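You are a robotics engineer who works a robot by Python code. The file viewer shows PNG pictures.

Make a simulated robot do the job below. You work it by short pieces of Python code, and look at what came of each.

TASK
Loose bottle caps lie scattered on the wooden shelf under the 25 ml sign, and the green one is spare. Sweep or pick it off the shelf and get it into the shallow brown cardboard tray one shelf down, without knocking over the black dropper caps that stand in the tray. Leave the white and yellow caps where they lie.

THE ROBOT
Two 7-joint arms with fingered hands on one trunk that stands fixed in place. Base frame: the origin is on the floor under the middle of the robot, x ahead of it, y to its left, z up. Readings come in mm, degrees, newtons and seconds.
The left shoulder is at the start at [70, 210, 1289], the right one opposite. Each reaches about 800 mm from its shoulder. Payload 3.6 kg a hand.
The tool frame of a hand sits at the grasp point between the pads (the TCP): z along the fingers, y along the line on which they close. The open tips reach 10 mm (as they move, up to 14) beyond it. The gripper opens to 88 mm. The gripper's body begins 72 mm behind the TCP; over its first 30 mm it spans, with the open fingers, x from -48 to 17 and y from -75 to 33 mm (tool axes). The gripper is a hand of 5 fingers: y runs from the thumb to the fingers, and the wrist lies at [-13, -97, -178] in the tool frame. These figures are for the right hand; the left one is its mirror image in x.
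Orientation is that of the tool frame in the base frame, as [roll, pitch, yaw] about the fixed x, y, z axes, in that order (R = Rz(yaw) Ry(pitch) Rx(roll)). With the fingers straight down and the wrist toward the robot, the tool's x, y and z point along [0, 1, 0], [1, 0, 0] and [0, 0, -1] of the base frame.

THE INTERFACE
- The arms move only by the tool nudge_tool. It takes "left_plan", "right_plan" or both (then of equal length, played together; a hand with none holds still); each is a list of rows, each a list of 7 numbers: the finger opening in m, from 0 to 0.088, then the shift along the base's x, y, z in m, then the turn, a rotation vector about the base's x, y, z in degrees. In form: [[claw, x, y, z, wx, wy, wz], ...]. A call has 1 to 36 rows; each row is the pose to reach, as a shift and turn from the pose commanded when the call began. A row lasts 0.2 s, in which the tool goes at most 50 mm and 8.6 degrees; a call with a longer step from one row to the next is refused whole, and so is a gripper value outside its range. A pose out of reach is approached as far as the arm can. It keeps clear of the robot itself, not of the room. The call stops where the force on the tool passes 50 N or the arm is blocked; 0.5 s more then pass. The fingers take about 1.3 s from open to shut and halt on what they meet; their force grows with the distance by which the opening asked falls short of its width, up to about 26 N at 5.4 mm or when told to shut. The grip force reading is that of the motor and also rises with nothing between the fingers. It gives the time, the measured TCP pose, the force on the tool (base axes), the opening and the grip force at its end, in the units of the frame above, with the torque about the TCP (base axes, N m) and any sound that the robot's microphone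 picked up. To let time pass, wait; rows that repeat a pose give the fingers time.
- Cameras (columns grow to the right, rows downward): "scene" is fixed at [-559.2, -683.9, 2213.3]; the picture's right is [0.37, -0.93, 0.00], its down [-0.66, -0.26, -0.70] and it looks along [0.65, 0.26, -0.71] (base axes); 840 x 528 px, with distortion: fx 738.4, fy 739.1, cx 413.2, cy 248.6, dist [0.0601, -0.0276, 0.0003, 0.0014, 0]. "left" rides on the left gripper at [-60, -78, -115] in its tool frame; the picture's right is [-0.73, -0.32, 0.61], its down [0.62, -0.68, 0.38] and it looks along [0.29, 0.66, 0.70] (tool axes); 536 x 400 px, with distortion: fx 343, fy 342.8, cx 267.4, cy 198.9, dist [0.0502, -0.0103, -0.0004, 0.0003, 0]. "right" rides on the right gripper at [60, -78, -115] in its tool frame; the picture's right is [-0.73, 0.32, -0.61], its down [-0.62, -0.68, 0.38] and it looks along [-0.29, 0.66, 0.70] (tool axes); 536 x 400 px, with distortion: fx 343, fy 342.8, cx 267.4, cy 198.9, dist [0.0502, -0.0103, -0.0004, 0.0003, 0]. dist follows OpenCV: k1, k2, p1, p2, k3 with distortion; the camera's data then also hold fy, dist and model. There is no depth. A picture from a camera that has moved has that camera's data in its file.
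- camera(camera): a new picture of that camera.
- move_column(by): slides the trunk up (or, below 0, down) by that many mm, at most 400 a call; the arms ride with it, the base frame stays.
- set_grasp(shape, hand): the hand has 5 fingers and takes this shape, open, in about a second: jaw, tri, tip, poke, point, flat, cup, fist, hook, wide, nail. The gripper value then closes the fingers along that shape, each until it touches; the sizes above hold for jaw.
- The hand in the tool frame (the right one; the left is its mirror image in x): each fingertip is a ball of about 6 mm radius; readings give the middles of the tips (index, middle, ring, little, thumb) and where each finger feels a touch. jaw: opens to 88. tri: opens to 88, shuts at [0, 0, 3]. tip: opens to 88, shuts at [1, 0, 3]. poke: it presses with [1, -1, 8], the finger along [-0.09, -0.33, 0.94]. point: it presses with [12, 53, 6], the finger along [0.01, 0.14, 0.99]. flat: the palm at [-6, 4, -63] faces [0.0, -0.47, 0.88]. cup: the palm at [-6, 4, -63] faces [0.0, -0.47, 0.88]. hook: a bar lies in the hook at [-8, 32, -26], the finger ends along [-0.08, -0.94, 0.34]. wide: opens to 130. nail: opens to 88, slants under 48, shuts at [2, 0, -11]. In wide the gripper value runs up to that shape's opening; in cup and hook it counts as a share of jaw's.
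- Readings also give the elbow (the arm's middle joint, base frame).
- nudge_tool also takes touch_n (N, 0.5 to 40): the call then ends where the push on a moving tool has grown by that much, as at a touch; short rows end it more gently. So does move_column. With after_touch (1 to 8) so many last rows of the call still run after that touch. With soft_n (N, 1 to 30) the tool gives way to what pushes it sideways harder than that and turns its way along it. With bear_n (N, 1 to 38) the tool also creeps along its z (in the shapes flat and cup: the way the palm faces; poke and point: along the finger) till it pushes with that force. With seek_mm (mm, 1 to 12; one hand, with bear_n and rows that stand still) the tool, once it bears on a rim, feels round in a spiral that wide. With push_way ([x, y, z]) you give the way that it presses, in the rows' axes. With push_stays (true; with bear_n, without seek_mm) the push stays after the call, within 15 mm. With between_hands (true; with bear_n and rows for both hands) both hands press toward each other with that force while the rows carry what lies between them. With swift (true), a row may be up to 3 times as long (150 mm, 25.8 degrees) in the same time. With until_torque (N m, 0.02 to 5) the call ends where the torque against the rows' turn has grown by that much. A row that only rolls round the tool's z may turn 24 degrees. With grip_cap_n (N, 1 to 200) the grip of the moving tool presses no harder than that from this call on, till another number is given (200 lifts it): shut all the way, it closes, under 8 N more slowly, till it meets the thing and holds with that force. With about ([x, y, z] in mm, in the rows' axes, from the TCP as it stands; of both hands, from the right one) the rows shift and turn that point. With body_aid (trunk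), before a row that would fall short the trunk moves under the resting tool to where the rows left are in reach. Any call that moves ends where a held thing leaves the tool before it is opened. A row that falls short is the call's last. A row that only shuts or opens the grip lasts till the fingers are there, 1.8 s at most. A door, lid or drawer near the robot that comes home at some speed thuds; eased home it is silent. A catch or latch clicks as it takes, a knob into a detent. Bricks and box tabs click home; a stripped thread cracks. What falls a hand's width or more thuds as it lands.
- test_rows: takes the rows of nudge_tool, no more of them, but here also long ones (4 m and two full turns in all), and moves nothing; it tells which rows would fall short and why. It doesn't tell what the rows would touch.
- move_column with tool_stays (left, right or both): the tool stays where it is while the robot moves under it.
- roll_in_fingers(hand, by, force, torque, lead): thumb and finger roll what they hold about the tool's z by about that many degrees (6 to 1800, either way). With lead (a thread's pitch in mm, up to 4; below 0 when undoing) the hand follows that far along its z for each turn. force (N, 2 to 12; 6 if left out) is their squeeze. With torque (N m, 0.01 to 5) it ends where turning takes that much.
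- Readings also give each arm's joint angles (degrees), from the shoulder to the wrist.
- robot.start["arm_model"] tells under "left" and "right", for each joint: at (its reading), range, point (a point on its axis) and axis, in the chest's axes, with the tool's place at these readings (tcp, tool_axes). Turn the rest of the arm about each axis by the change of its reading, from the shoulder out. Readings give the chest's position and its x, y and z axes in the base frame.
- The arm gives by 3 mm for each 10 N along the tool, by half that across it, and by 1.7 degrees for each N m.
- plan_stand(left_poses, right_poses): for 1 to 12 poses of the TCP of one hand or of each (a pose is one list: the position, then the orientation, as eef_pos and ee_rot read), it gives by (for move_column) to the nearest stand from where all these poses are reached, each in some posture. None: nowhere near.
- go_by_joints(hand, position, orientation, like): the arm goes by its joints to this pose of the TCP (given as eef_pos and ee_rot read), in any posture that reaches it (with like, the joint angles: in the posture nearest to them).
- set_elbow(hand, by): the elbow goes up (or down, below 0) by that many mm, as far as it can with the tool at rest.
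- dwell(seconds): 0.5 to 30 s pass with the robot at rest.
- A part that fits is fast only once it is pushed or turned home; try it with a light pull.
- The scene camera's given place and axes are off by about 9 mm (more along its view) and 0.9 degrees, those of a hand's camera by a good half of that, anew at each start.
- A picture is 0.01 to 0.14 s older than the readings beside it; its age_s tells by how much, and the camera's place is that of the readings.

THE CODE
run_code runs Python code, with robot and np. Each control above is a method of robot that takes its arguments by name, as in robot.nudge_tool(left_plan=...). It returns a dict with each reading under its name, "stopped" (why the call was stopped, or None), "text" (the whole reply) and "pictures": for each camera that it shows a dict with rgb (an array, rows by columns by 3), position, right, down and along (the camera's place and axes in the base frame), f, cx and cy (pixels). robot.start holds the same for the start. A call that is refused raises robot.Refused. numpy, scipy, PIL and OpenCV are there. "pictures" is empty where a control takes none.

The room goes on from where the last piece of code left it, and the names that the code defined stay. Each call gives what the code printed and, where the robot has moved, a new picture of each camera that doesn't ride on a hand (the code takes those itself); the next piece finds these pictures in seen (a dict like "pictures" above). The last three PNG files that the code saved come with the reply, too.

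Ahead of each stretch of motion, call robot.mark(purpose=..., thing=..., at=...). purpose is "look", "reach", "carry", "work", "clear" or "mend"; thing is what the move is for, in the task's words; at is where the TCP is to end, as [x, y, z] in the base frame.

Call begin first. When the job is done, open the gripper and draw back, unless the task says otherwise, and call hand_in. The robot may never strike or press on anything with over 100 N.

Request:
begin()

```text
The code runs in /workdir/runs/start0.
time: 0.0
left_eef_pos: [505.0, -18.6, 1238.3]
left_ee_rot: [-179.7, 0.0, 90.1]
left_contact_force: [-0.3, -0.3, -0.2]
left_ft_torque: [0.0, 0.03, 0.01]
left_finger_gap: 87.8
left_grip_force: 0.1
left_shape: jaw
left_fingertips: [[-5.7, 49.0, 2.0], [8.4, 49.8, 2.9], [23.5, 50.1, 0.2], [35.5, 47.0, -15.3], [-0.9, -50.8, 1.0]]
left_joint angles: [121.3, 17.8, -101.7, 102.8, 81.6, -78.2, 86.5]
left_elbow: [331.8, 276.1, 1441.9]
right_eef_pos: [268.8, -370.3, 1271.6]
right_ee_rot: [-180.0, -0.1, 90.0]
right_contact_force: [0.7, 0.3, 0.4]
right_ft_torque: [-0.01, 0.01, -0.01]
right_finger_gap: 87.8
right_grip_force: 0.0
right_shape: jaw
right_fingertips: [[4.9, 48.8, 2.3], [-8.4, 50.4, 3.2], [-23.2, 49.8, -0.3], [-36.9, 48.2, -15.7], [0.3, -50.3, 1.9]]
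right_joint angles: [73.6, 129.3, -38.8, 140.9, 113.8, -69.8, 21.9]
right_elbow: [-96.2, -459.5, 1362.5]
trunk travel left (down, up): [-825.0, 115.0]
chest position: [1.8, -1.7, 1289.8]
chest axes: [[1.0, 0.0, -0.0015], [0.0, 1.0, 0.0013], [0.0015, -0.0013, 1.0]]
at 0 s; pictures: scene
```

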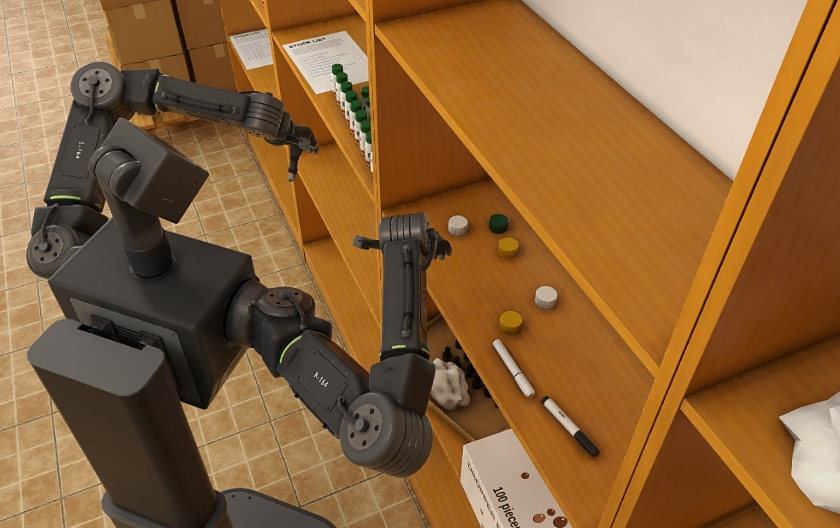

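```python
from PIL import Image
import cv2, json
print(robot.start.keys())
def show(p,name,scale=1):
    im=Image.fromarray(p['rgb'])
    if scale!=1: im=im.resize((int(im.width*scale),int(im.height*scale)),Image.LANCZOS)
    im.save(name)
P={}
for c in ['scene','left','right']:
    r=robot.camera(camera=c)
    p=r['pictures'][c]; P[c]=p
    print(c,{k:v for k,v in p.items() if k!='rgb'})
    show(p,c+'.png',2)
print(robot.start['arm_model'])
```

```text
dict_keys(['stopped', 'text', 'time', 'left_eef_pos', 'left_ee_rot', 'left_contact_force', 'left_ft_torque', 'left_finger_gap', 'left_grip_force', 'left_shape', 'left_fingertips', 'left_joint angles', 'left_elbow', 'right_eef_pos', 'right_ee_rot', 'right_contact_force', 'right_ft_torque', 'right_finger_gap', 'right_grip_force', 'right_shape', 'right_fingertips', 'right_joint angles', 'right_elbow', 'trunk travel left (down, up)', 'chest position', 'chest axes', 'pictures', 'arm_model'])
scene {'position': array([-559.2, -683.9, 2213.3]), 'right': array([ 0.3714, -0.9285,  0.    ]), 'down': array([-0.6611, -0.2644, -0.7021]), 'along': array([ 0.6519,  0.2608, -0.712 ]), 'f': 738.4, 'cx': 413.2, 'cy': 248.6, 'fy': 739.1, 'dist': array([ 0.0601, -0.0276,  0.0003,  0.0014,  0.    ]), 'model': 'radial', 'age_s': 0.097}
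left {'position': array([ 426.4,  -79.5, 1354.1]), 'right': array([-0.3239, -0.7259, -0.6067]), 'down': array([-0.6819,  0.6237, -0.3821]), 'along': array([ 0.6557,  0.29  , -0.6971]), 'f': 343.0, 'cx': 267.4, 'cy': 198.9, 'fy': 342.8, 'dist': array([ 0.0502, -0.0103, -0.0004,  0.0003,  0.    ]), 'model': 'radial', 'age_s': 0.028}
right {'position': array([ 191.7, -309.2, 1388.4]), 'right': array([ 0.3223, -0.7273,  0.606 ]), 'down': array([-0.6829, -0.622 , -0.3832]), 'along': array([ 0.6556, -0.2903, -0.6971]), 'f': 343.0, 'cx': 267.4, 'cy': 198.9, 'fy': 342.8, 'dist': array([ 0.0502, -0.0103, -0.0004,  0.0003,  0.    ]), 'model': 'radial', 'age_s': 0.028}
{'left': {'at': [121.26, 17.81, -101.67, 102.83, 81.56, -78.18, 86.53], 'range': [[-66.0, 170.0], [-23.0, 147.0], [-147.0, 147.0], [2.0, 144.0], [-164.0, 164.0], [-81.0, 81.0], [-172.0, 172.0]], 'point': [[68.1, 144.0, 0.1], [68.1, 211.9, 0.0], [142.9, 240.1, 45.5], [328.1, 278.8, 151.3], [369.5, 190.4, 153.6], [403.4, -3.1, 128.8], [436.6, -3.2, 84.9]], 'axis': [[0.0, -1.0, 0.0013], [-0.5202, 0.0011, 0.8541], [-0.8131, -0.3066, -0.4948], [0.4565, 0.1915, -0.8688], [-0.1716, 0.9772, 0.1252], [-0.7966, -0.0628, -0.6013], [-0.6026, 0.0015, 0.7981]], 'slides': [False, False, False, False, False, False, False], 'tcp': [500.5, -16.0, -48.9], 'tool_axes': [[-0.0009, 1.0, -0.0026], [1.0, 0.0009, 0.0009], [0.0009, -0.0026, -1.0]]}, 'right': {'at': [73.64, 129.28, -38.84, 140.89, 113.81, -69.77, 21.92], 'range': [[-66.0, 170.0], [-23.0, 147.0], [-147.0, 147.0], [2.0, 144.0], [-164.0, 164.0], [-81.0, 81.0], [-172.0, 172.0]], 'point': [[68.1, -140.7, 0.4], [68.1, -208.7, 0.5], [12.2, -279.9, 16.9], [-98.4, -457.6, 73.1], [-9.9, -448.1, 113.3], [168.9, -378.7, 162.3], [202.0, -378.8, 118.4]], 'axis': [[0.0, -1.0, 0.0013], [-0.2803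, -0.0012, -0.9599], [-0.6077, -0.7738, 0.1784], [-0.403, 0.4941, 0.7703], [0.9032, 0.3505, 0.2477], [0.2977, -0.9274, 0.2266], [0.6023, -0.0017, -0.7982]], 'slides': [False, False, False, False, False, False, False], 'tcp': [265.9, -366.4, -15.5], 'tool_axes': [[0.0002, 1.0, -0.002], [1.0, -0.0002, 0.0006], [0.0006, -0.002, -1.0]]}}
at 0 s; pictures: scene.png, left.png, right.png
```

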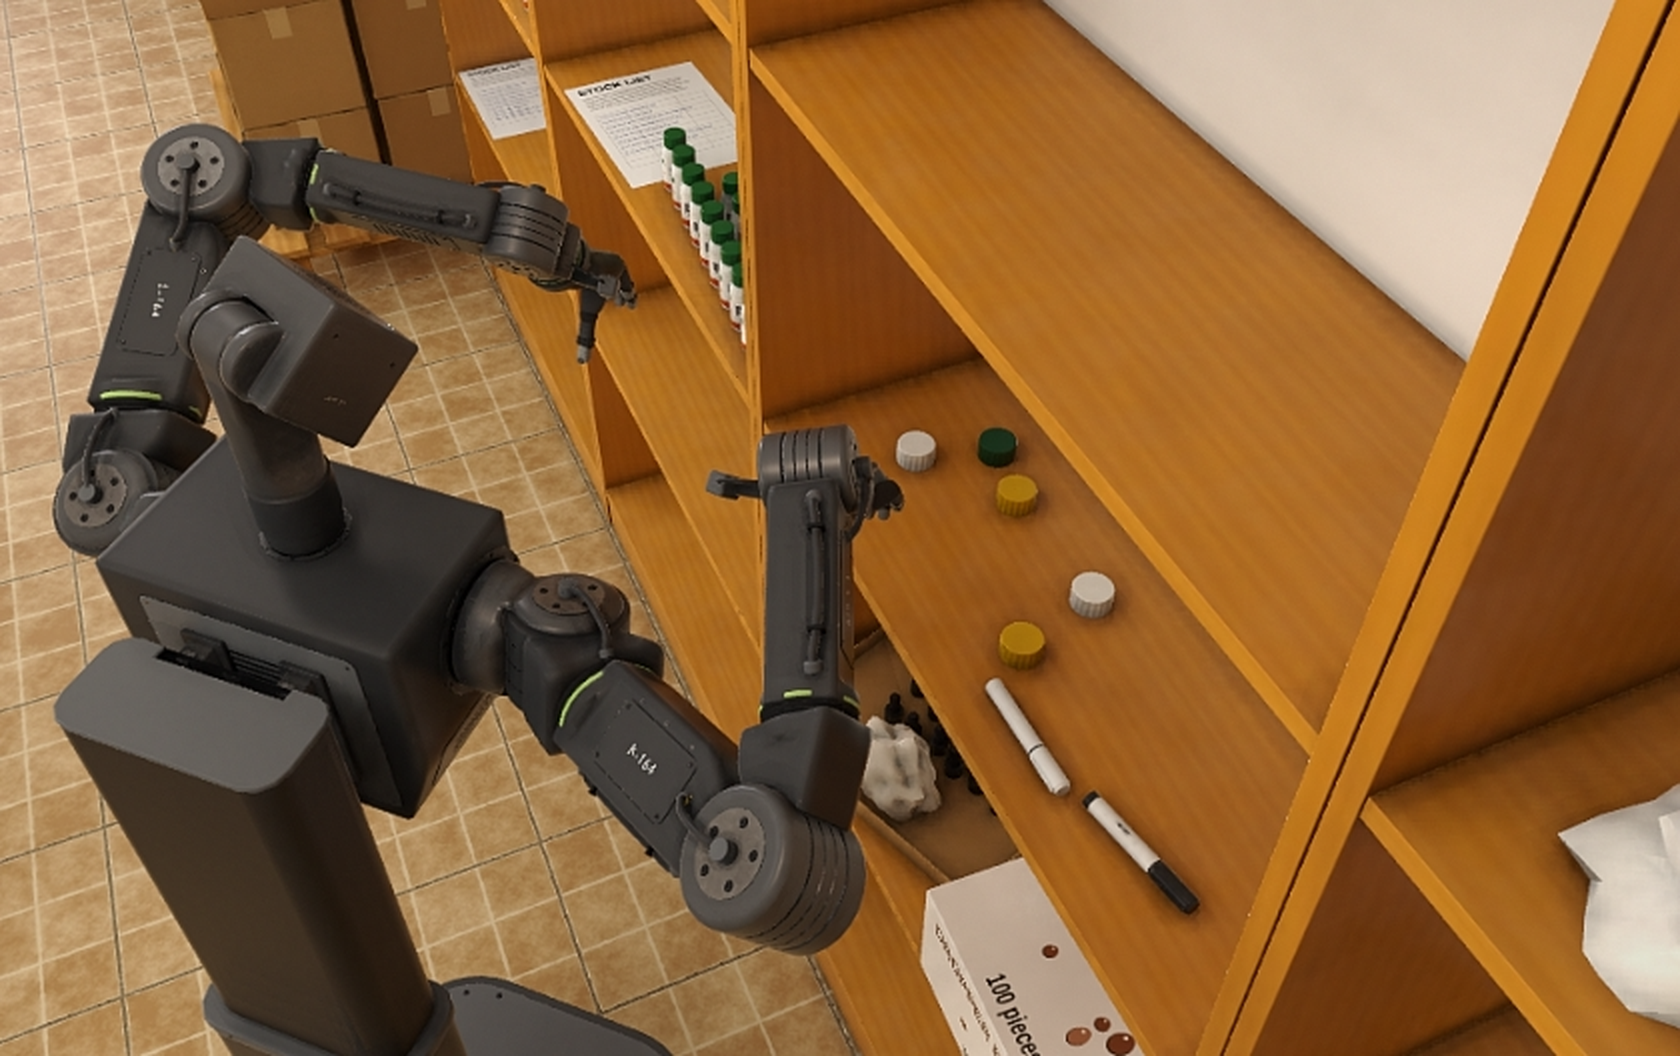

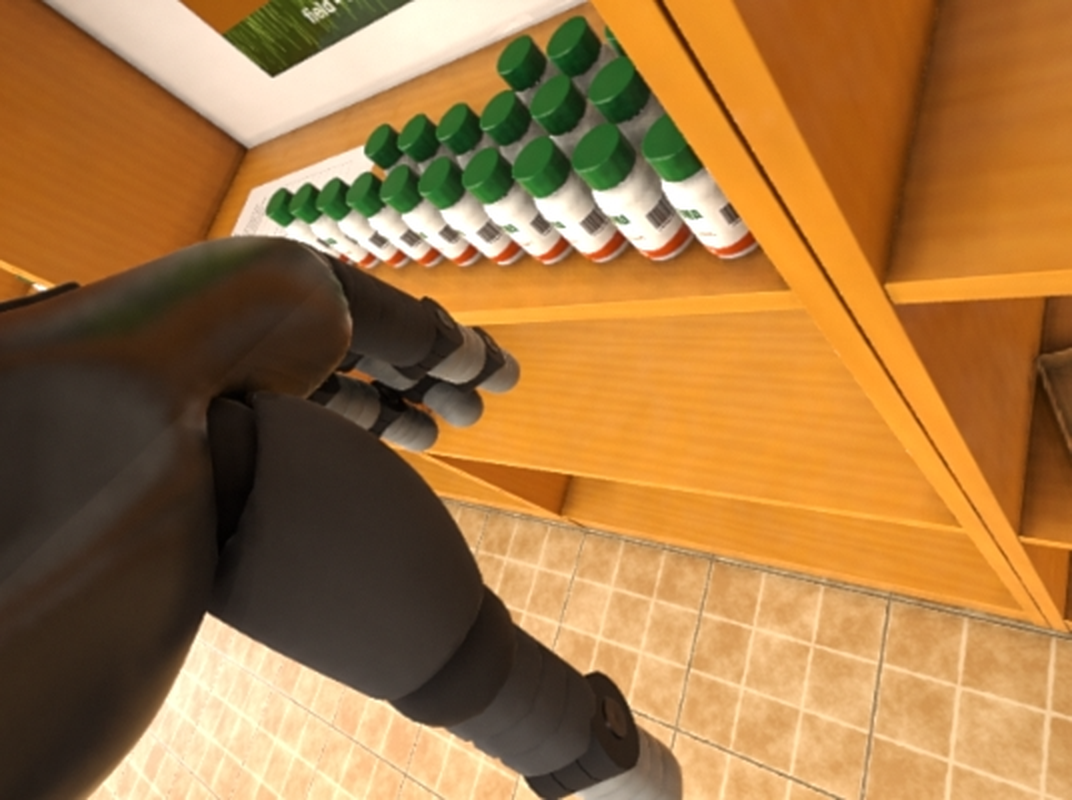

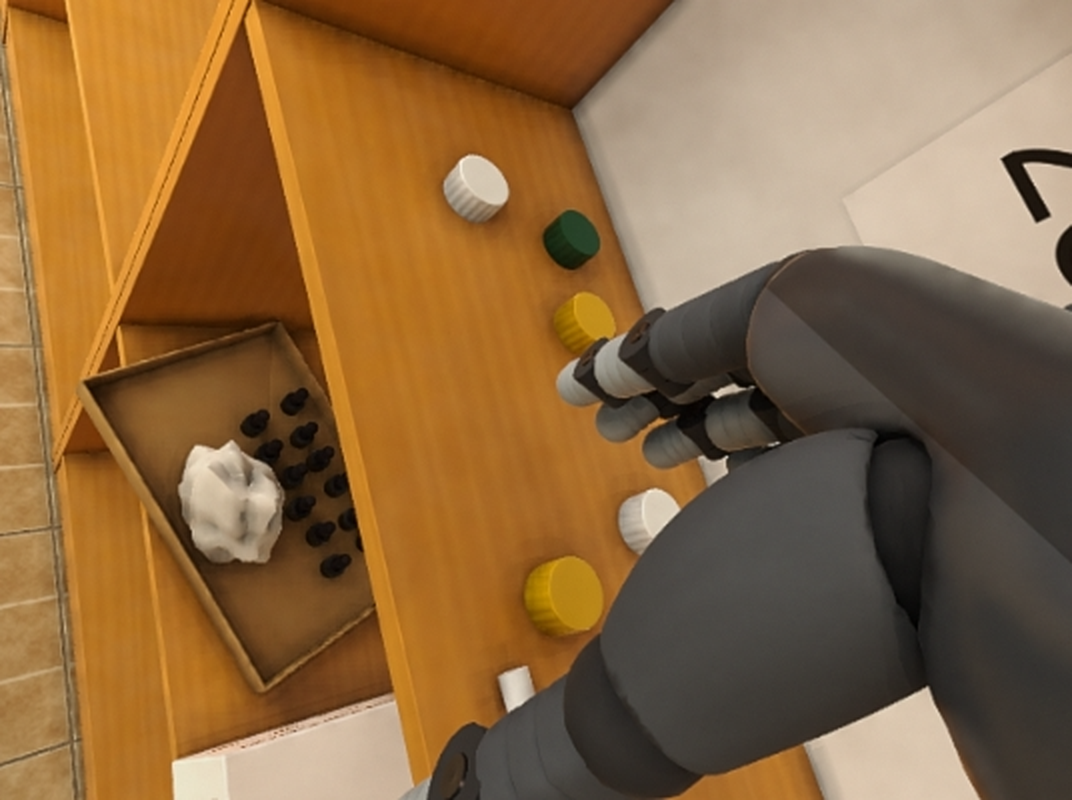

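```python
from scipy.spatial.transform import Rotation as Rot
np.set_printoptions(precision=1,suppress=True)
def K(p): return np.array([[p['f'],0,p['cx']],[0,p['fy'],p['cy']],[0,0,1.]])
def Rm(p): return np.array([p['right'],p['down'],p['along']],float)
def ray(p,uv):
    n=cv2.undistortPoints(np.array([[uv]],float),K(p),np.array(p['dist'],float))[0,0]
    d=Rm(p).T@np.array([n[0],n[1],1]); return np.array(p['position'],float),d/np.linalg.norm(d)
def proj(p,X):
    X=np.atleast_2d(np.array(X,float)); c=(X-p['position'])@Rm(p).T
    return cv2.projectPoints(c,np.zeros(3),np.zeros(3),K(p),np.array(p['dist'],float))[0][:,0]
def tri(*obs):
    A=np.zeros((3,3));b=np.zeros(3);rs=[]
    for p,uv in obs:
        o,d=ray(p,uv);M=np.eye(3)-np.outer(d,d);A+=M;b+=M@o;rs.append((o,M))
    X=np.linalg.solve(A,b);return X,[round(float(np.linalg.norm(M@(X-o))),1) for o,M in rs]
def onz(p,uv,z):
    o,d=ray(p,uv);return o+d*(z-o[2])/d[2]
from PIL import ImageDraw
def crop(p,box,name,s=6,step=10,pts=None):
    im=Image.fromarray(p['rgb']).crop(box); im=im.resize((im.width*s,im.height*s),Image.BICUBIC)
    d=ImageDraw.Draw(im)
    for u in range((box[0]//step+1)*step,box[2],step):
        x=(u-box[0]+.5)*s; d.line([(x,0),(x,8)],fill='cyan'); d.text((x+2,8),str(u),fill='cyan')
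    for v in range((box[1]//step+1)*step,box[3],step):
        y=(v-box[1]+.5)*s; d.line([(0,y),(8,y)],fill='cyan'); d.text((10,y-5),str(v),fill='cyan')
    if pts is not None:
        for u,v in pts:
            x=(u-box[0]+.5)*s;y=(v-box[1]+.5)*s; d.ellipse([x-2,y-2,x+2,y+2],fill='magenta')
    im.save(name)
crop(P['scene'],(360,160,600,360),'a.png',5,20)
crop(P['scene'],(400,300,600,500),'b.png',5,20)
crop(P['right'],(0,0,360,400),'c.png',3,20)
S=P['scene'];Rr=P['right'];L=P['left']
for n,a,b in [('white1',(457.5,221.5),(241.5,90)),('green',(498,219.5),(289,117)),('yel1',(508,244),(296,158)),('white2',(546,293),(328,257)),('yel2',(511,318),(286.5,297))]:
    print(n,tri((S,a),(Rr,b)))
```

```text
white1 (array([ 586.4, -329.9, 1093.5]), [4.9, 4.9])
green (array([ 633.3, -410.2, 1085.3]), [3.7, 3.7])
yel1 (array([ 576.7, -451.6, 1078.6]), [5.6, 5.6])
white2 (array([ 479.2, -564.2, 1066.4]), [4.3, 4.3])
yel2 (array([ 385.9, -517.5, 1068.4]), [3.5, 3.5])
at 0 s; pictures: a.png, b.png, c.png
```

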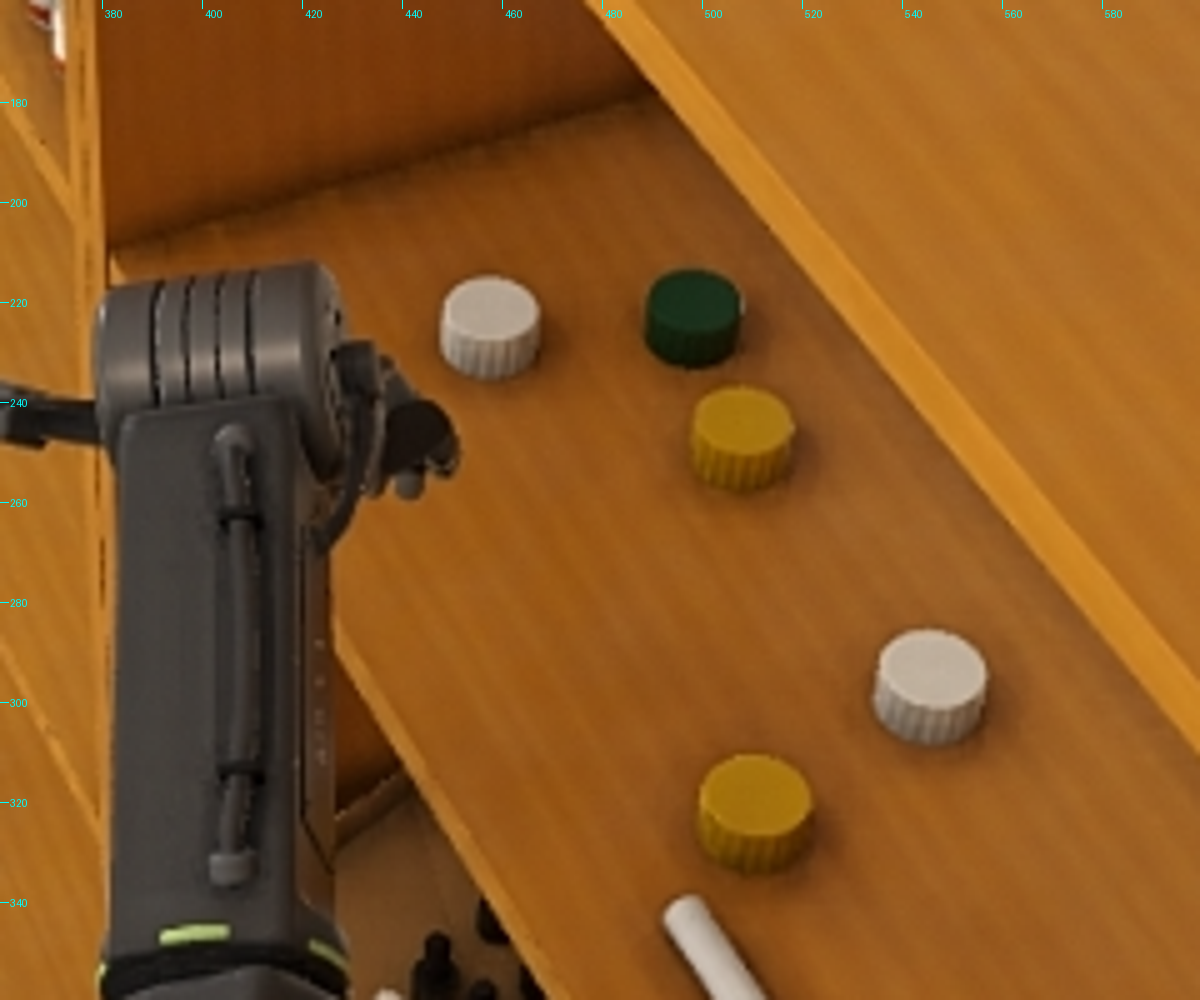

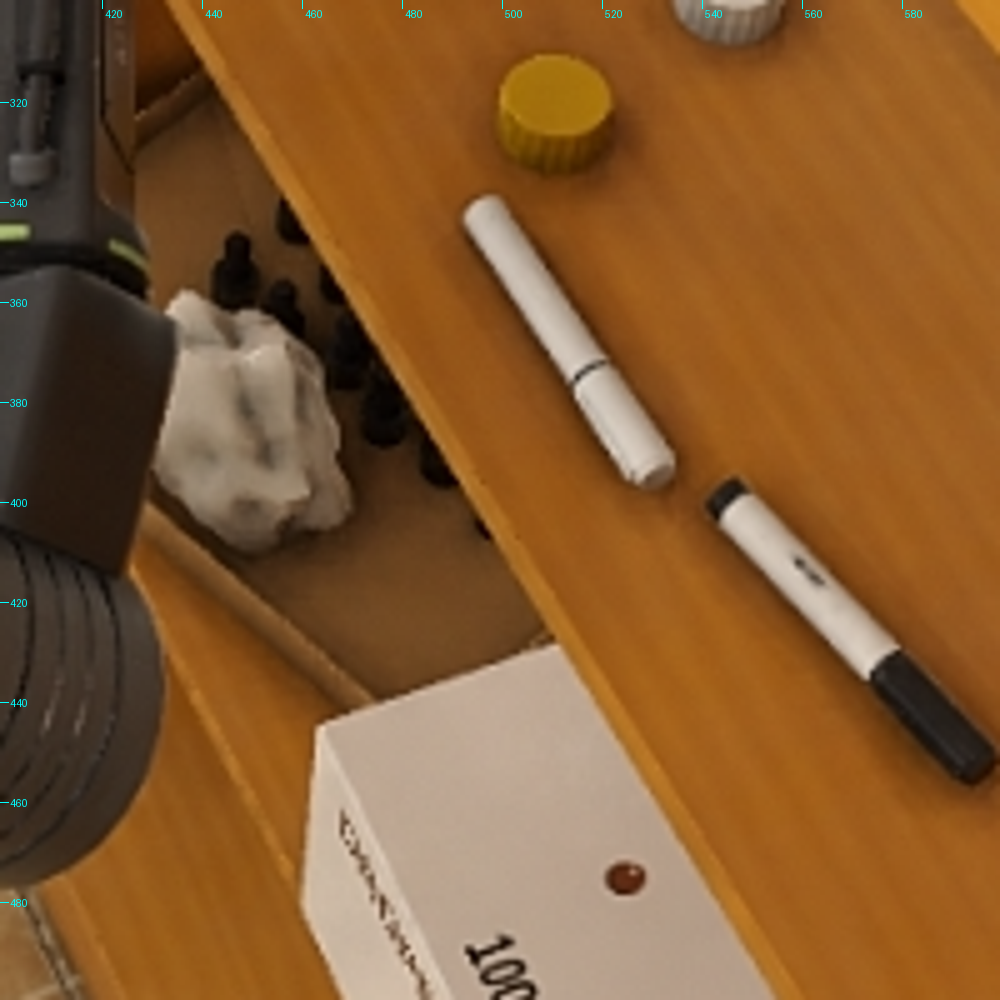

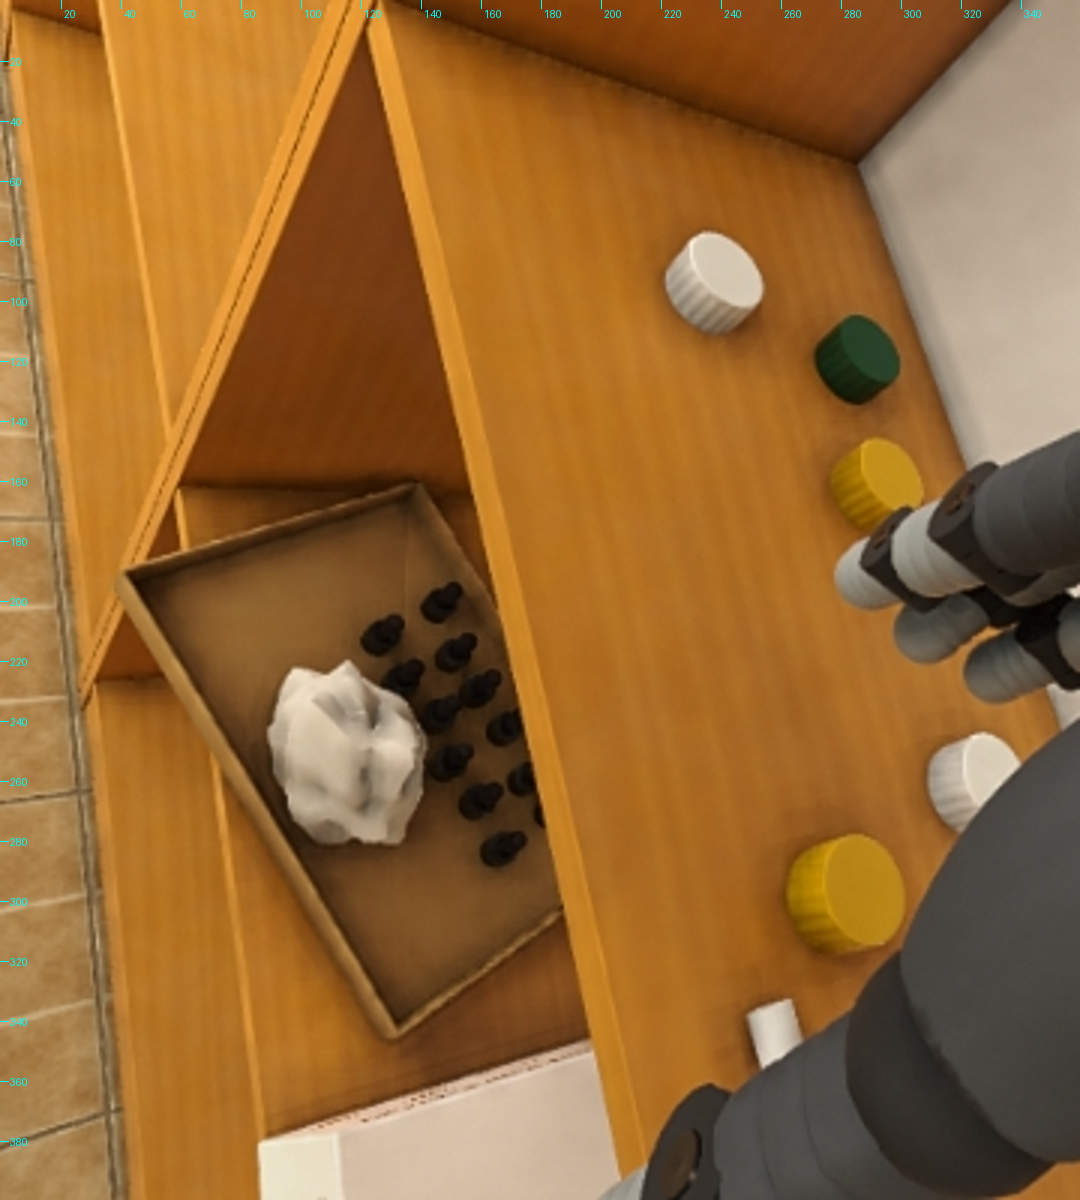

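```python
def ftips(r,h):
    Rt=Rot.from_euler('xyz',r[h+'_ee_rot'],degrees=True).as_matrix()
    return np.array(r[h+'_eef_pos'])+np.array(r[h+'_fingertips'])@Rt.T
st=robot.start
crop(L,(336,60,536,340),'a.png',4,20)
crop(Rr,(200,60,400,260),'b.png',5,20,proj(Rr,ftips(st,'right')))
crop(S,(260,0,460,260),'c.png',5,20,np.vstack([proj(S,ftips(st,'left')),proj(S,ftips(st,'right'))]))
print(proj(Rr,ftips(st,'right')),proj(L,ftips(st,'left')),proj(S,ftips(st,'left')),proj(S,ftips(st,'right')))
```

```text
[[284.9 188.7]
 [302.  202.8]
 [324.8 217.9]
 [363.2 225.8]
 [211.1 390.6]] [[248.9 184.9]
 [231.2 201.1]
 [208.7 215.9]
 [172.8 223.7]
 [321.7 386.2]] [[320.8 144.4]
 [315.2 143.1]
 [308.9 140.4]
 [302.5 134.1]
 [296.9 170.9]] [[429.8 248. ]
 [437.1 249.7]
 [444.8 250.8]
 [452.1 247.3]
 [411.7 286.9]]
at 0 s; pictures: a.png, b.png, c.png
```

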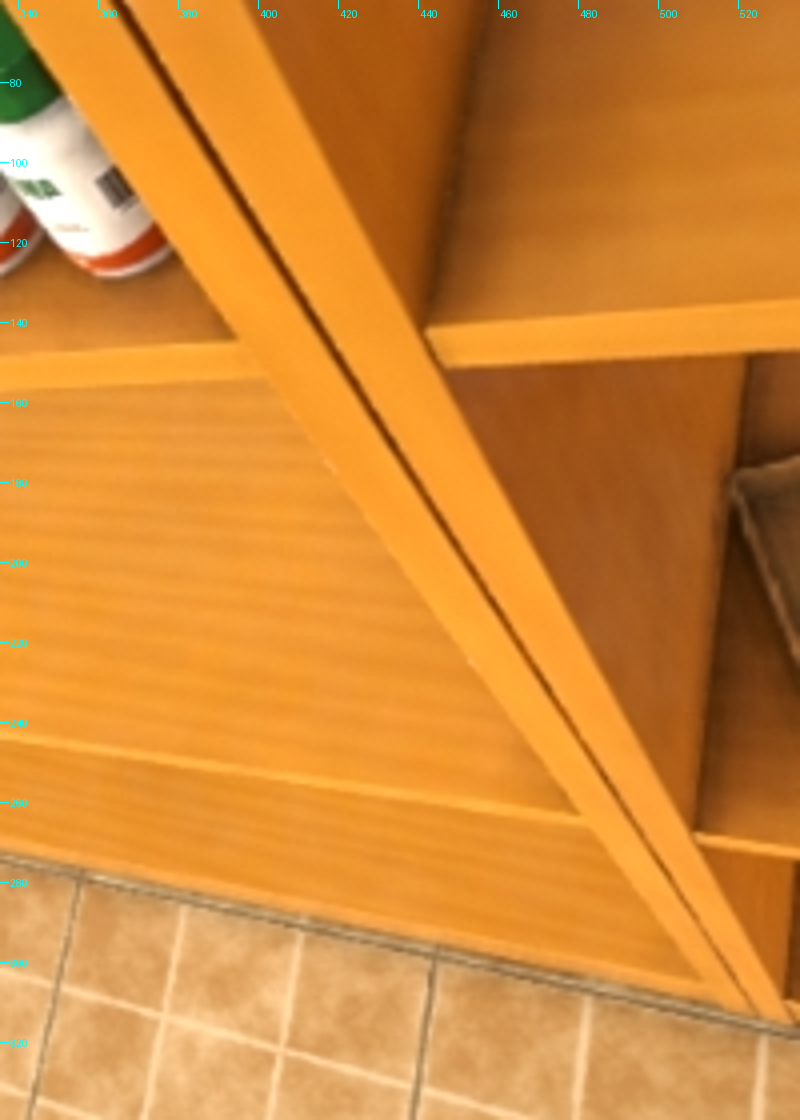

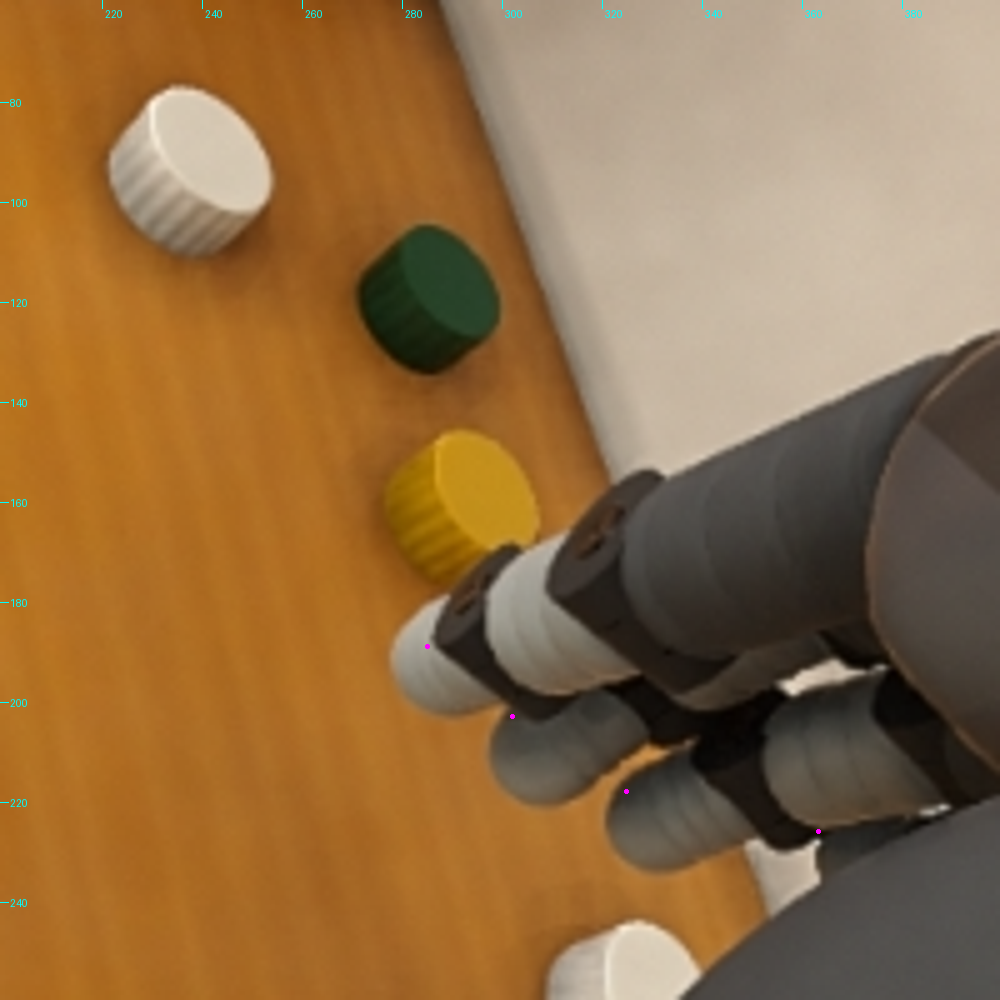

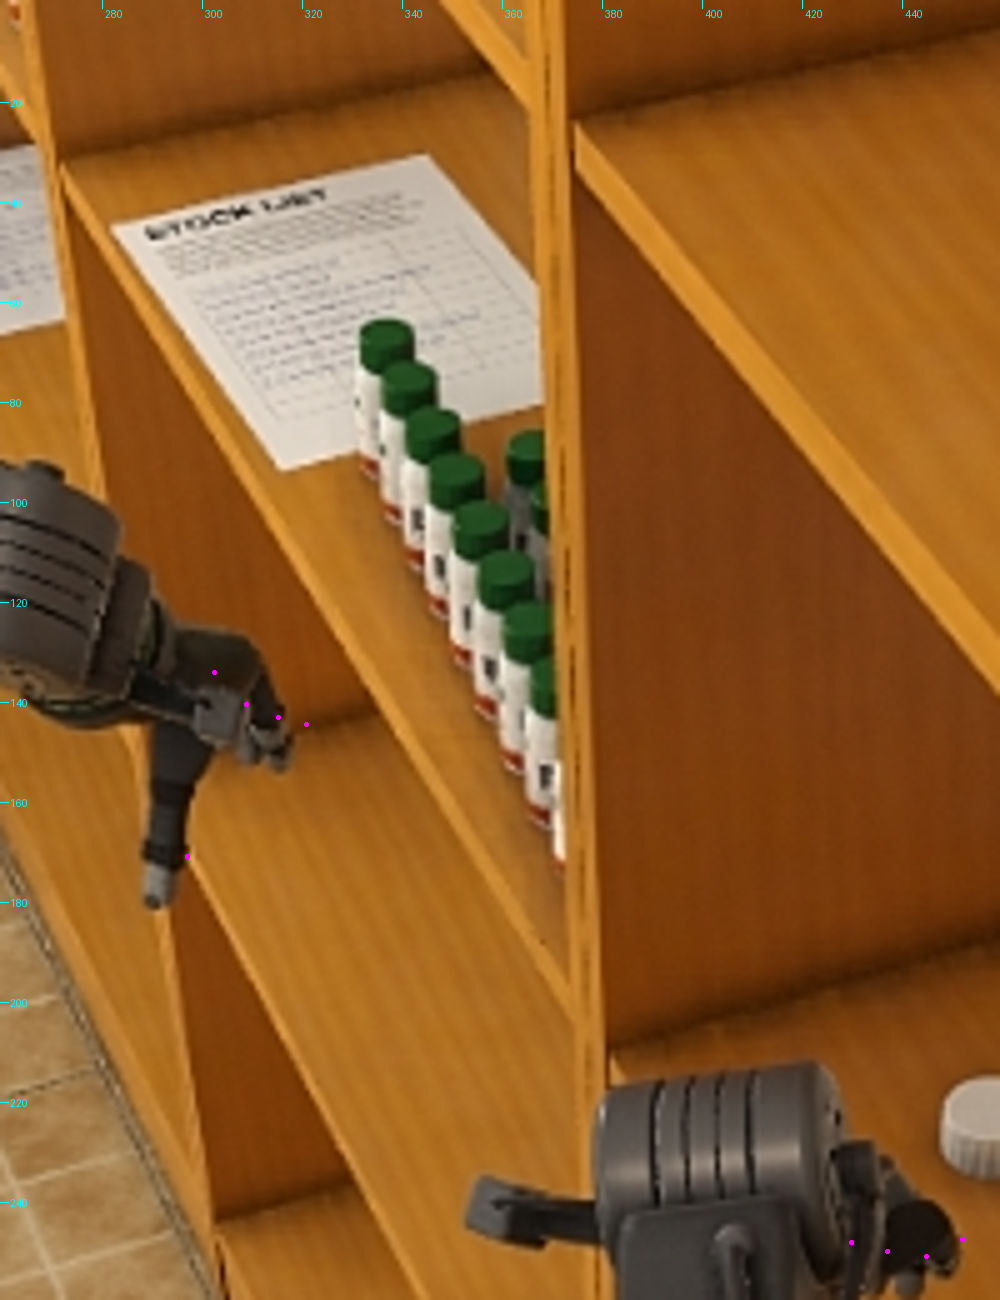

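```python
from scipy.optimize import least_squares
def adj(p,d):
    # d: 3 shift (camera axes), 3 rot deg (camera axes)
    R0=Rm(p); U,_,Vt=np.linalg.svd(R0); R0=U@Vt
    R=Rot.from_rotvec(np.radians(d[3:])).as_matrix()@R0
    q=dict(p); q['position']=np.array(p['position'])+R0.T@d[:3]; q['right'],q['down'],q['along']=R; return q
def c2(x,y,box,s): return (box[0]+x/s-.5,box[1]+y/s-.5)
A1=lambda x,y:c2(x,y,(360,160),5); B1=lambda x,y:c2(x,y,(400,300),5); C1=lambda x,y:c2(x,y,(0,0),3)
A2=lambda x,y:c2(x,y,(336,60),4); B2=lambda x,y:c2(x,y,(200,60),5); C2=lambda x,y:c2(x,y,(260,0),5); H=lambda x,y:c2(x,y,(0,0),2)
names=['x0','y0','th','z1','z2','z0','zm','D','W','hc','t']
x_init=dict(x0=530,y0=-190,th=-27,z1=1060,z2=1400,z0=720,zm=380,D=280,W=800,hc=20,t=18)
caps0=[[586,-330],[633,-410],[577,-452],[479,-564],[386,-517]]
def frame(m):
    th=np.radians(m['th']); v=np.array([np.cos(th),np.sin(th),0]); u=np.array([np.sin(th),-np.cos(th),0]); O=np.array([m['x0'],m['y0'],0])
    return lambda a,b,z: O+a*u+b*v+np.array([0,0,z])
def linres(p,Pa,Pb,uv):
    o,d=ray(p,uv); n=np.cross(Pa-o,Pb-o); n/=np.linalg.norm(n); return p['f']*(n@d)
fl=ftips(st,'left');fr=ftips(st,'right')
def res(x,verbose=False):
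    m=dict(zip(names,x[:11])); F=frame(m); cs=x[11:21].reshape(5,2)
    s=adj(S,x[21:27]);r=adj(Rr,x[27:33]);l=adj(L,x[33:39]); out=[]
    def pt(p,X,uv,w=1): out.extend(w*(proj(p,X)[0]-np.array(uv)))
    def ln(p,a,b,uvs,w=1):
        for uv in uvs: out.append(w*linres(p,a,b,uv))
    z1,z2,z0,zm,D,W,t=[m[k] for k in['z1','z2','z0','zm','D','W','t']]
    for c,a,b,w in zip(cs,[A1(490,308),A1(694,299),A1(742,420),A1(931,668),A1(755,795)],[B2(211,150),B2(451,282),B2(487,494),None,C1(861,891)],[1.5]*5):
        X=np.array([c[0],c[1],z1+m['hc']]); pt(s,X,a,w)
        if b: pt(r,X,b,w)
    pt(s,F(0,0,z1),C2(611,1054)); pt(s,F(0,0,z2),C2(576,123)); pt(s,F(0,0,z2-t),C2(577,168),.5)
    pt(l,F(0,0,z1),A2(426,327)); pt(l,F(0,0,z1-t),A2(447,368));pt(l,F(0,0,z0),A2(695,832))
    pt(r,F(0,0,z0),C1(181,487)); pt(r,F(0,D,z1),C1(859,162)); pt(r,F(0,0,zm),C1(95,680),.5); pt(r,F(0,0,z1-t),C1(369,30),.5)
    ln(r,F(0,0,z1),F(500,0,z1),[C1(386,30),C1(645,1145)],.7)
    ln(r,F(0,0,z1-t),F(500,0,z1-t),[C1(472,494),C1(565,905),C1(592,1040)])
    ln(r,F(0,0,z0),F(500,0,z0),[C1(219,770),C1(265,1138)],.7)
    ln(r,F(0,D,z1),F(500,D,z1),[B2(440,0),B2(612,480),B2(768,915)],.7)
    ln(r,F(0,0,z1),F(0,300,z1),[C1(600,75),C1(420,14)],.7)
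    ln(r,F(0,0,z0),F(0,300,z0),[C1(470,495)],.5)
    ln(r,F(0,D,z1),F(0,D,z2),[C1(1010,0)],.7)
    ln(s,F(0,0,z1-t),F(500,0,z1-t),[B1(165,0),B1(560,645),B1(775,995)])
    ln(s,F(0,0,z2-t),F(500,0,z2-t),[A1(585,0),A1(1200,755)])
    ln(s,F(0,0,z1),F(0,300,z1),[A1(655,93)],.7)
    ln(s,F(0,0,z2),F(0,300,z2),[C2(1000,28)],.7)
    ln(s,F(0,D,z2),F(500,D,z2),[H(1040,0),H(1466,360)],.7)
    ln(l,F(0,0,z1),F(500,0,z1),[A2(800,300)]); ln(l,F(0,0,z1),F(0,300,z1),[A2(480,0)],.7); ln(l,F(0,0,z0),F(0,300,z0),[A2(748,355)],.7)
    pt(s,F(W,0,z2-t),H(1312,755),.3)
    pt(s,fl[4],C2(156,897));pt(s,fl[0],C2(280,762),.5);pt(s,fr[2],C2(908,1286),.7);pt(s,fr[3],C2(940,1267),.5)
    for i,uv in enumerate([B2(447,660),B2(546,748),B2(662,815)]): pt(r,fr[i],uv,.6)
    for i,uv in enumerate([H(497,372),H(458,404),H(413,428)]): pt(l,fl[i],uv,.5)
    if verbose: print(np.array(out))
    out.extend(x[21:27]/np.array([5,5,9,.55,.55,.55]));out.extend(x[27:33]/np.array([3,3,4,.35,.35,.35]));out.extend(x[33:39]/np.array([3,3,4,.35,.35,.35]))
    out.append((m['hc']-20)/3)
    return np.array(out)
x0=np.r_[[x_init[k] for k in names],np.ravel(caps0),np.zeros(18)]
sol=least_squares(res,x0,loss='soft_l1'); x=sol.x; res(x,True)
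M=dict(zip(names,x[:11]));print({k:round(v,1) for k,v in M.items()});print(x[11:21].reshape(5,2));print(x[21:].reshape(3,6).round(2).tolist())
print(np.sqrt(np.diag(np.linalg.inv(sol.jac.T@sol.jac)))[:21])
```

```text
[ 0.2  0.3  0.  -0.2  0.1  0.3  0.  -0.2  0.5  0.2 -0.3 -0.2  0.   0.
 -0.4  0.4  0.3 -0.1 -0.2 -0.2 -1.2 -0.6 -0.5  0.1 -0.   0.1  0.  -0.
 -0.3 -0.3 -0.7  0.1 -0.2  1.   0.1  0.1 -0.4  0.3  0.4  0.   0.5 -0.2
  0.3  0.1  0.3 -0.1 -0.1  0.2  0.   0.5 -0.3 -0.4  0.2  0.3  0.3 -0.4
 -0.1  0.1  0.3  0.2 -0.5  0.1 -1.   0.2 -0.3  0.2  1.4 -0.9  0.1 -0.2
 -0.2 -0.3  0.3 -0.1  0.3  0.5 -0.8 -1.1 -0.2  0.5 -0.7 -0.3  0.3 -0.2
  0.3  1.2]
{'x0': np.float64(628.7), 'y0': np.float64(-139.9), 'th': np.float64(-44.9), 'z1': np.float64(1040.9), 'z2': np.float64(1518.2), 'z0': np.float64(560.2), 'zm': np.float64(106.2), 'D': np.float64(301.9), 'W': np.float64(875.6), 'hc': np.float64(21.6), 't': np.float64(20.3)}
[[ 633.9 -327.9]
 [ 673.1 -413.2]
 [ 605.  -456. ]
 [ 491.5 -568.6]
 [ 398.4 -518.8]]
[[-3.32, 0.77, -2.13, -0.48, -0.45, -0.56], [-1.35, -1.65, 10.73, -0.14, 0.11, 0.31], [1.43, 0.71, -0.14, -0.22, 0.08, 0.07]]
[ 3.5  1.8  0.2  3.7  3.4  9.4 24.4  2.9  6.4  2.7  1.6  4.2  1.7  4.4
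  2.   4.   2.1  4.1  2.6  2.9  2.3]
at 0 s; pictures: none, as the robot has not moved
```

```python
F=frame(M); Sa=adj(S,x[21:27]);Ra=adj(Rr,x[27:33]);La=adj(L,x[33:39])
th=np.radians(M['th']); V=np.array([np.cos(th),np.sin(th),0]); U=np.array([np.sin(th),-np.cos(th),0]); O=np.array([M['x0'],M['y0'],0])
def sh(X): X=np.array(X,float); return np.array([(X-O)@U,(X-O)@V,X[2]])
X,e=tri((Ra,C1(416,484)),(La,A2(733,474))); print('rear-left rim',X,sh(X),e)
X2,e=tri((Ra,C1(340,1133)),(Sa,B1(319,728))); print('box top',X2,sh(X2),e)
X2,e=tri((Ra,C1(393,624)),(Sa,B1(237,240))); print('dropper top',X2,sh(X2),e)
for z in [X[2]]:
  for n,uv in [('FL',C1(120,573)),('RL',C1(416,484)),('FR',C1(396,1036)),('rightedge',C1(562,912))]:
    Y=onz(Ra,uv,z);print(n,Y,sh(Y))
  for uv in [B1(150,510),B1(372,700),B1(550,640),B1(140,122),B1(205,77)]:
    Y=onz(Sa,uv,z);print('scene rim',Y,sh(Y))
for uv in [(378,640),(437,606),(452,656),(400,682),(476,692),(436,716),(448,764),(476,803),(498,851),(502,729)]:
    Y=onz(Ra,C1(*uv),M['z0']+8);print('dropper',Y,sh(Y))
for uv in [(295,668),(346,661),(270,740),(425,745),(403,842),(320,840),(290,810)]:
    Y=onz(Ra,C1(*uv),M['z0']+35);print('paper',Y,sh(Y))
for c in x[11:21].reshape(5,2): print(sh([*c,M['z1']]))
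# cap diameter
a=onz(Sa,A1(647,299),M['z1']+M['hc']);b=onz(Sa,A1(741,299),M['z1']+M['hc']);print(np.linalg.norm(a-b))
a=onz(Sa,A1(699,795),M['z1']+M['hc']);b=onz(Sa,A1(811,795),M['z1']+M['hc']);print(np.linalg.norm(a-b))
print(sh(st['left_eef_pos']),sh(st['right_eef_pos']),sh([70,-210,1289]),sh([70,210,1289]))
```

```text
rear-left rim [ 747.2 -264.   589.7] [  4.1 171.5 589.7] [1.7, 1.7]
box top [ 292.6 -472.4  719.4] [472.8  -3.1 719.4] [1.7, 1.7]
dropper top [ 611.4 -323.6  616.7] [142.2 117.5 616.7] [0.7, 0.7]
FL [ 534.8 -164.3  589.7] [ 83.6 -49.2 589.7]
RL [ 745.6 -263.1  589.7] [  4.6 169.7 589.7]
FR [ 375.6 -503.6  589.7] [436.2  77.7 589.7]
rightedge [ 509.6 -565.7  589.7] [385.5 216.5 589.7]
scene rim [ 452.4 -332.9  589.7] [261.2  11.5 589.7]
scene rim [ 389.3 -472.6  589.7] [404.6  65.5 589.7]
scene rim [ 453.5 -545.2  589.7] [410.6 162.2 589.7]
scene rim [ 690.7 -239.4  589.7] [ 26.6 114.2 589.7]
scene rim [ 735.  -262.7  589.7] [ 11.8 161.9 589.7]
dropper [ 617.6 -323.2  568.2] [137.6 121.6 568.2]
dropper [ 675.  -341.8  568.2] [110.2 175.3 568.2]
dropper [ 645.2 -377.2  568.2] [156.3 179.3 568.2]
dropper [ 598.9 -357.4  568.2] [175.  132.5 568.2]
dropper [ 631.4 -411.1  568.2] [190.1 193.4 568.2]
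dropper [ 593.  -396.5  568.2] [206.9 156.  568.2]
dropper [ 565.4 -427.1  568.2] [248.  158.  568.2]
dropper [ 552.  -463.7  568.2] [283.4 174.4 568.2]
dropper [ 529.7 -500.2  568.2] [324.9 184.4 568.2]
dropper [ 617.8 -447.1  568.2] [225.1 209.2 568.2]
paper [ 546.9 -291.3  595.2] [164.9  49.  595.2]
paper [ 574.2 -315.1  595.2] [162.5  85.1 595.2]
paper [ 493.3 -311.6  595.2] [217.2  25.4 595.2]
paper [ 555.2 -400.3  595.2] [236.2 131.9 595.2]
paper [ 484.7 -429.6  595.2] [306.8 102.6 595.2]
paper [ 454.6 -381.3  595.2] [293.9  47.2 595.2]
paper [ 460.7 -352.5  595.2] [269.2  31.2 595.2]
[ 129.4  136.4 1040.9]
[ 162.1  224.5 1040.9]
[ 240.4  206.5 1040.9]
[ 400.3  205.6 1040.9]
[ 430.9  104.6 1040.9]
43.07904130933147
44.980262526078775
[   1.5 -173.3 1238.3] [ 417.3  -92.1 1271.6] [ 444.2 -346.  1289. ] [ 146.9 -642.7 1289. ]
at 0 s; pictures: none, as the robot has not moved
```

```python
def Rtool(yaw_y,tilt=0):
    # tool y heading yaw_y in base, z down; tilt>0 points the fingers forward
    a=np.radians(yaw_y); y=np.array([np.cos(a),np.sin(a),0]); z=np.array([0,0,-1.]); xx=np.cross(y,z)
    R=np.c_[xx,y,z]; return Rot.from_rotvec(-np.radians(tilt)*xx).as_matrix()@R
def eul(R): return Rot.from_matrix(R).as_euler('xyz',degrees=True)
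def cur(r,h='right'): return np.array(r[h+'_eef_pos'],float),Rot.from_euler('xyz',r[h+'_ee_rot'],degrees=True).as_matrix()
from scipy.interpolate import CubicSpline
def path(p0,R0,pts,R1,g0,g1,n):
    W=np.array([p0]+[np.array(q,float) for q in pts]); s=np.r_[0,np.cumsum(np.linalg.norm(np.diff(W,axis=0),axis=1))]; s/=s[-1]
    f=CubicSpline(s,W,bc_type='natural'); rv=Rot.from_matrix(R1@R0.T).as_rotvec(degrees=True); rows=[]
    for i in range(1,n+1):
        t=i/n; e=0.3*t+0.7*(3*t*t-2*t**3)
        rows.append([float(g0+(g1-g0)*e)]+[float(v) for v in (f(e)-p0)/1000]+[float(v) for v in rv*e])
    return rows
Rg=Rtool(-30); print(eul(Rg))
G=np.array([673.1,-413.2,1053]); T=F(100,50,575)
p0,R0=cur(st)
pre=F(185,150,1150)
rows=path(p0,R0,[pre],Rg,.088,.07,12)
print(robot.test_rows(right_plan=rows)['text'])
print(robot.test_rows(right_plan=path(p0,R0,[pre,G],Rg,.088,.07,20))['text'])
print(robot.plan_stand(right_poses=[list(G)+list(eul(Rg))])['text'])
print(robot.plan_stand(right_poses=[list(T)+list(eul(Rg)),list(T+[0,0,100])+list(eul(Rg))])['text'])
print(robot.plan_stand(right_poses=[list(G)+list(eul(Rg)),list(T)+list(eul(Rg))])['text'])
```

```text
[180.   0.  60.]
every row is in reach
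right fingertips at the last pose, as now bent (base frame): [[649.0, -395.0, 1149.0], [643.0, -408.0, 1148.0], [636.0, -420.0, 1151.0], [627.0, -430.0, 1167.0], [560.0, -350.0, 1150.0]]
every row is in reach
right fingertips at the last pose, as now bent (base frame): [[718.0, -431.0, 1052.0], [711.0, -444.0, 1051.0], [704.0, -456.0, 1054.0], [696.0, -466.0, 1070.0], [629.0, -386.0, 1053.0]]
by: 0.0
by: -400.0
by: -200.0
at 0 s; pictures: scene
```

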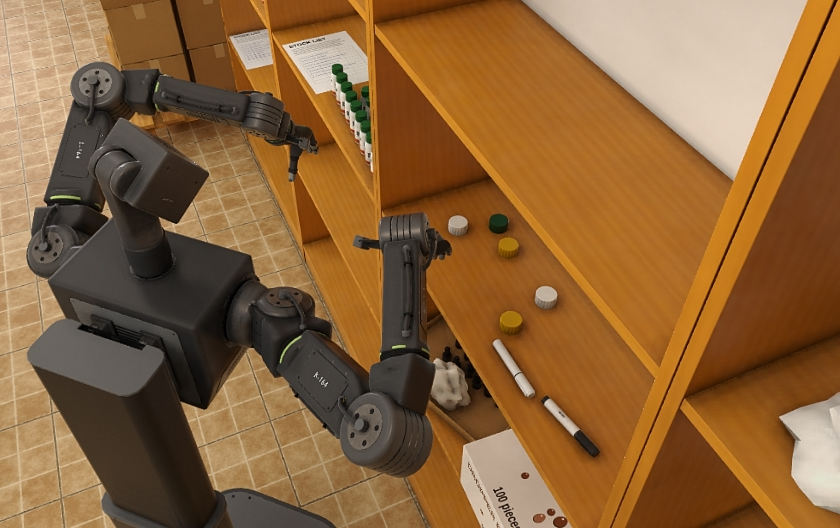

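```python
pre=F(185,160,1140)
robot.mark(purpose='reach',thing='green bottle cap',at=[float(v) for v in pre])
r=robot.set_grasp(shape='tri',hand='right'); print(r['right_fingertips'])
p0,R0=cur(r)
r=robot.nudge_tool(right_plan=path(p0,R0,[pre],Rg,.088,.070,12)); print(r['text'])
r1=r
c=robot.camera(camera='right'); R1=c['pictures']['right']; show(R1,'right.png',2)
R1a=adj(R1,x[27:33])
print(proj(R1a,[[*cc,M['z1']+M['hc']] for cc in x[11:21].reshape(5,2)]))
```

```text
[[7.1, 48.5, 1.6], [-6.6, 49.7, 3.7], [-21.7, -7.1, -42.2], [-30.8, -7.1, -47.2], [0.3, -50.3, 1.9]]
time: 4.9
left_eef_pos: [505.1, -18.6, 1238.3]
left_ee_rot: [-179.6, -0.1, 90.0]
left_contact_force: [0.3, 0.0, -0.5]
left_ft_torque: [0.01, 0.0, 0.01]
left_finger_gap: 87.8
left_grip_force: 0.0
left_shape: jaw
left_fingertips: [[-5.7, 49.0, 2.0], [8.4, 49.8, 2.9], [23.5, 50.1, 0.2], [35.5, 47.0, -15.3], [-0.9, -50.8, 1.0]]
left_joint angles: [121.5, 17.8, -101.5, 103.1, 81.8, -78.4, 86.7]
left_elbow: [329.8, 276.2, 1440.6]
right_eef_pos: [614.0, -380.4, 1140.7]
right_ee_rot: [-179.9, 0.3, 59.9]
right_contact_force: [0.1, 0.2, 0.0]
right_ft_torque: [0.02, 0.01, -0.03]
right_finger_gap: 71.2
right_grip_force: 0.0
right_shape: tri
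right_fingertips: [[7.2, 39.7, 3.9], [-7.1, 41.3, 3.1], [-20.6, -5.8, -47.2], [-30.2, -6.9, -52.3], [-0.4, -41.6, 3.6]]
right_joint angles: [-46.9, 136.2, 27.5, 88.6, 84.1, -47.2, 73.3]
right_elbow: [256.4, -413.3, 1425.4]
right joints allow a turn about the tool's z of: [50.0, -90.0]
trunk travel left (down, up): [-825.0, 115.0]
chest position: [4.1, -1.3, 1289.5]
chest axes: [[1.0, 0.0, -0.003], [0.0, 1.0, 0.0011], [0.003, -0.0011, 1.0]]
[[ 80.2 258.2]
 [227.5 215.1]
 [284.2 319.6]
 [421.9 492.8]
 [420.9 759.8]]
at 5 s; pictures: scene, right.png
```

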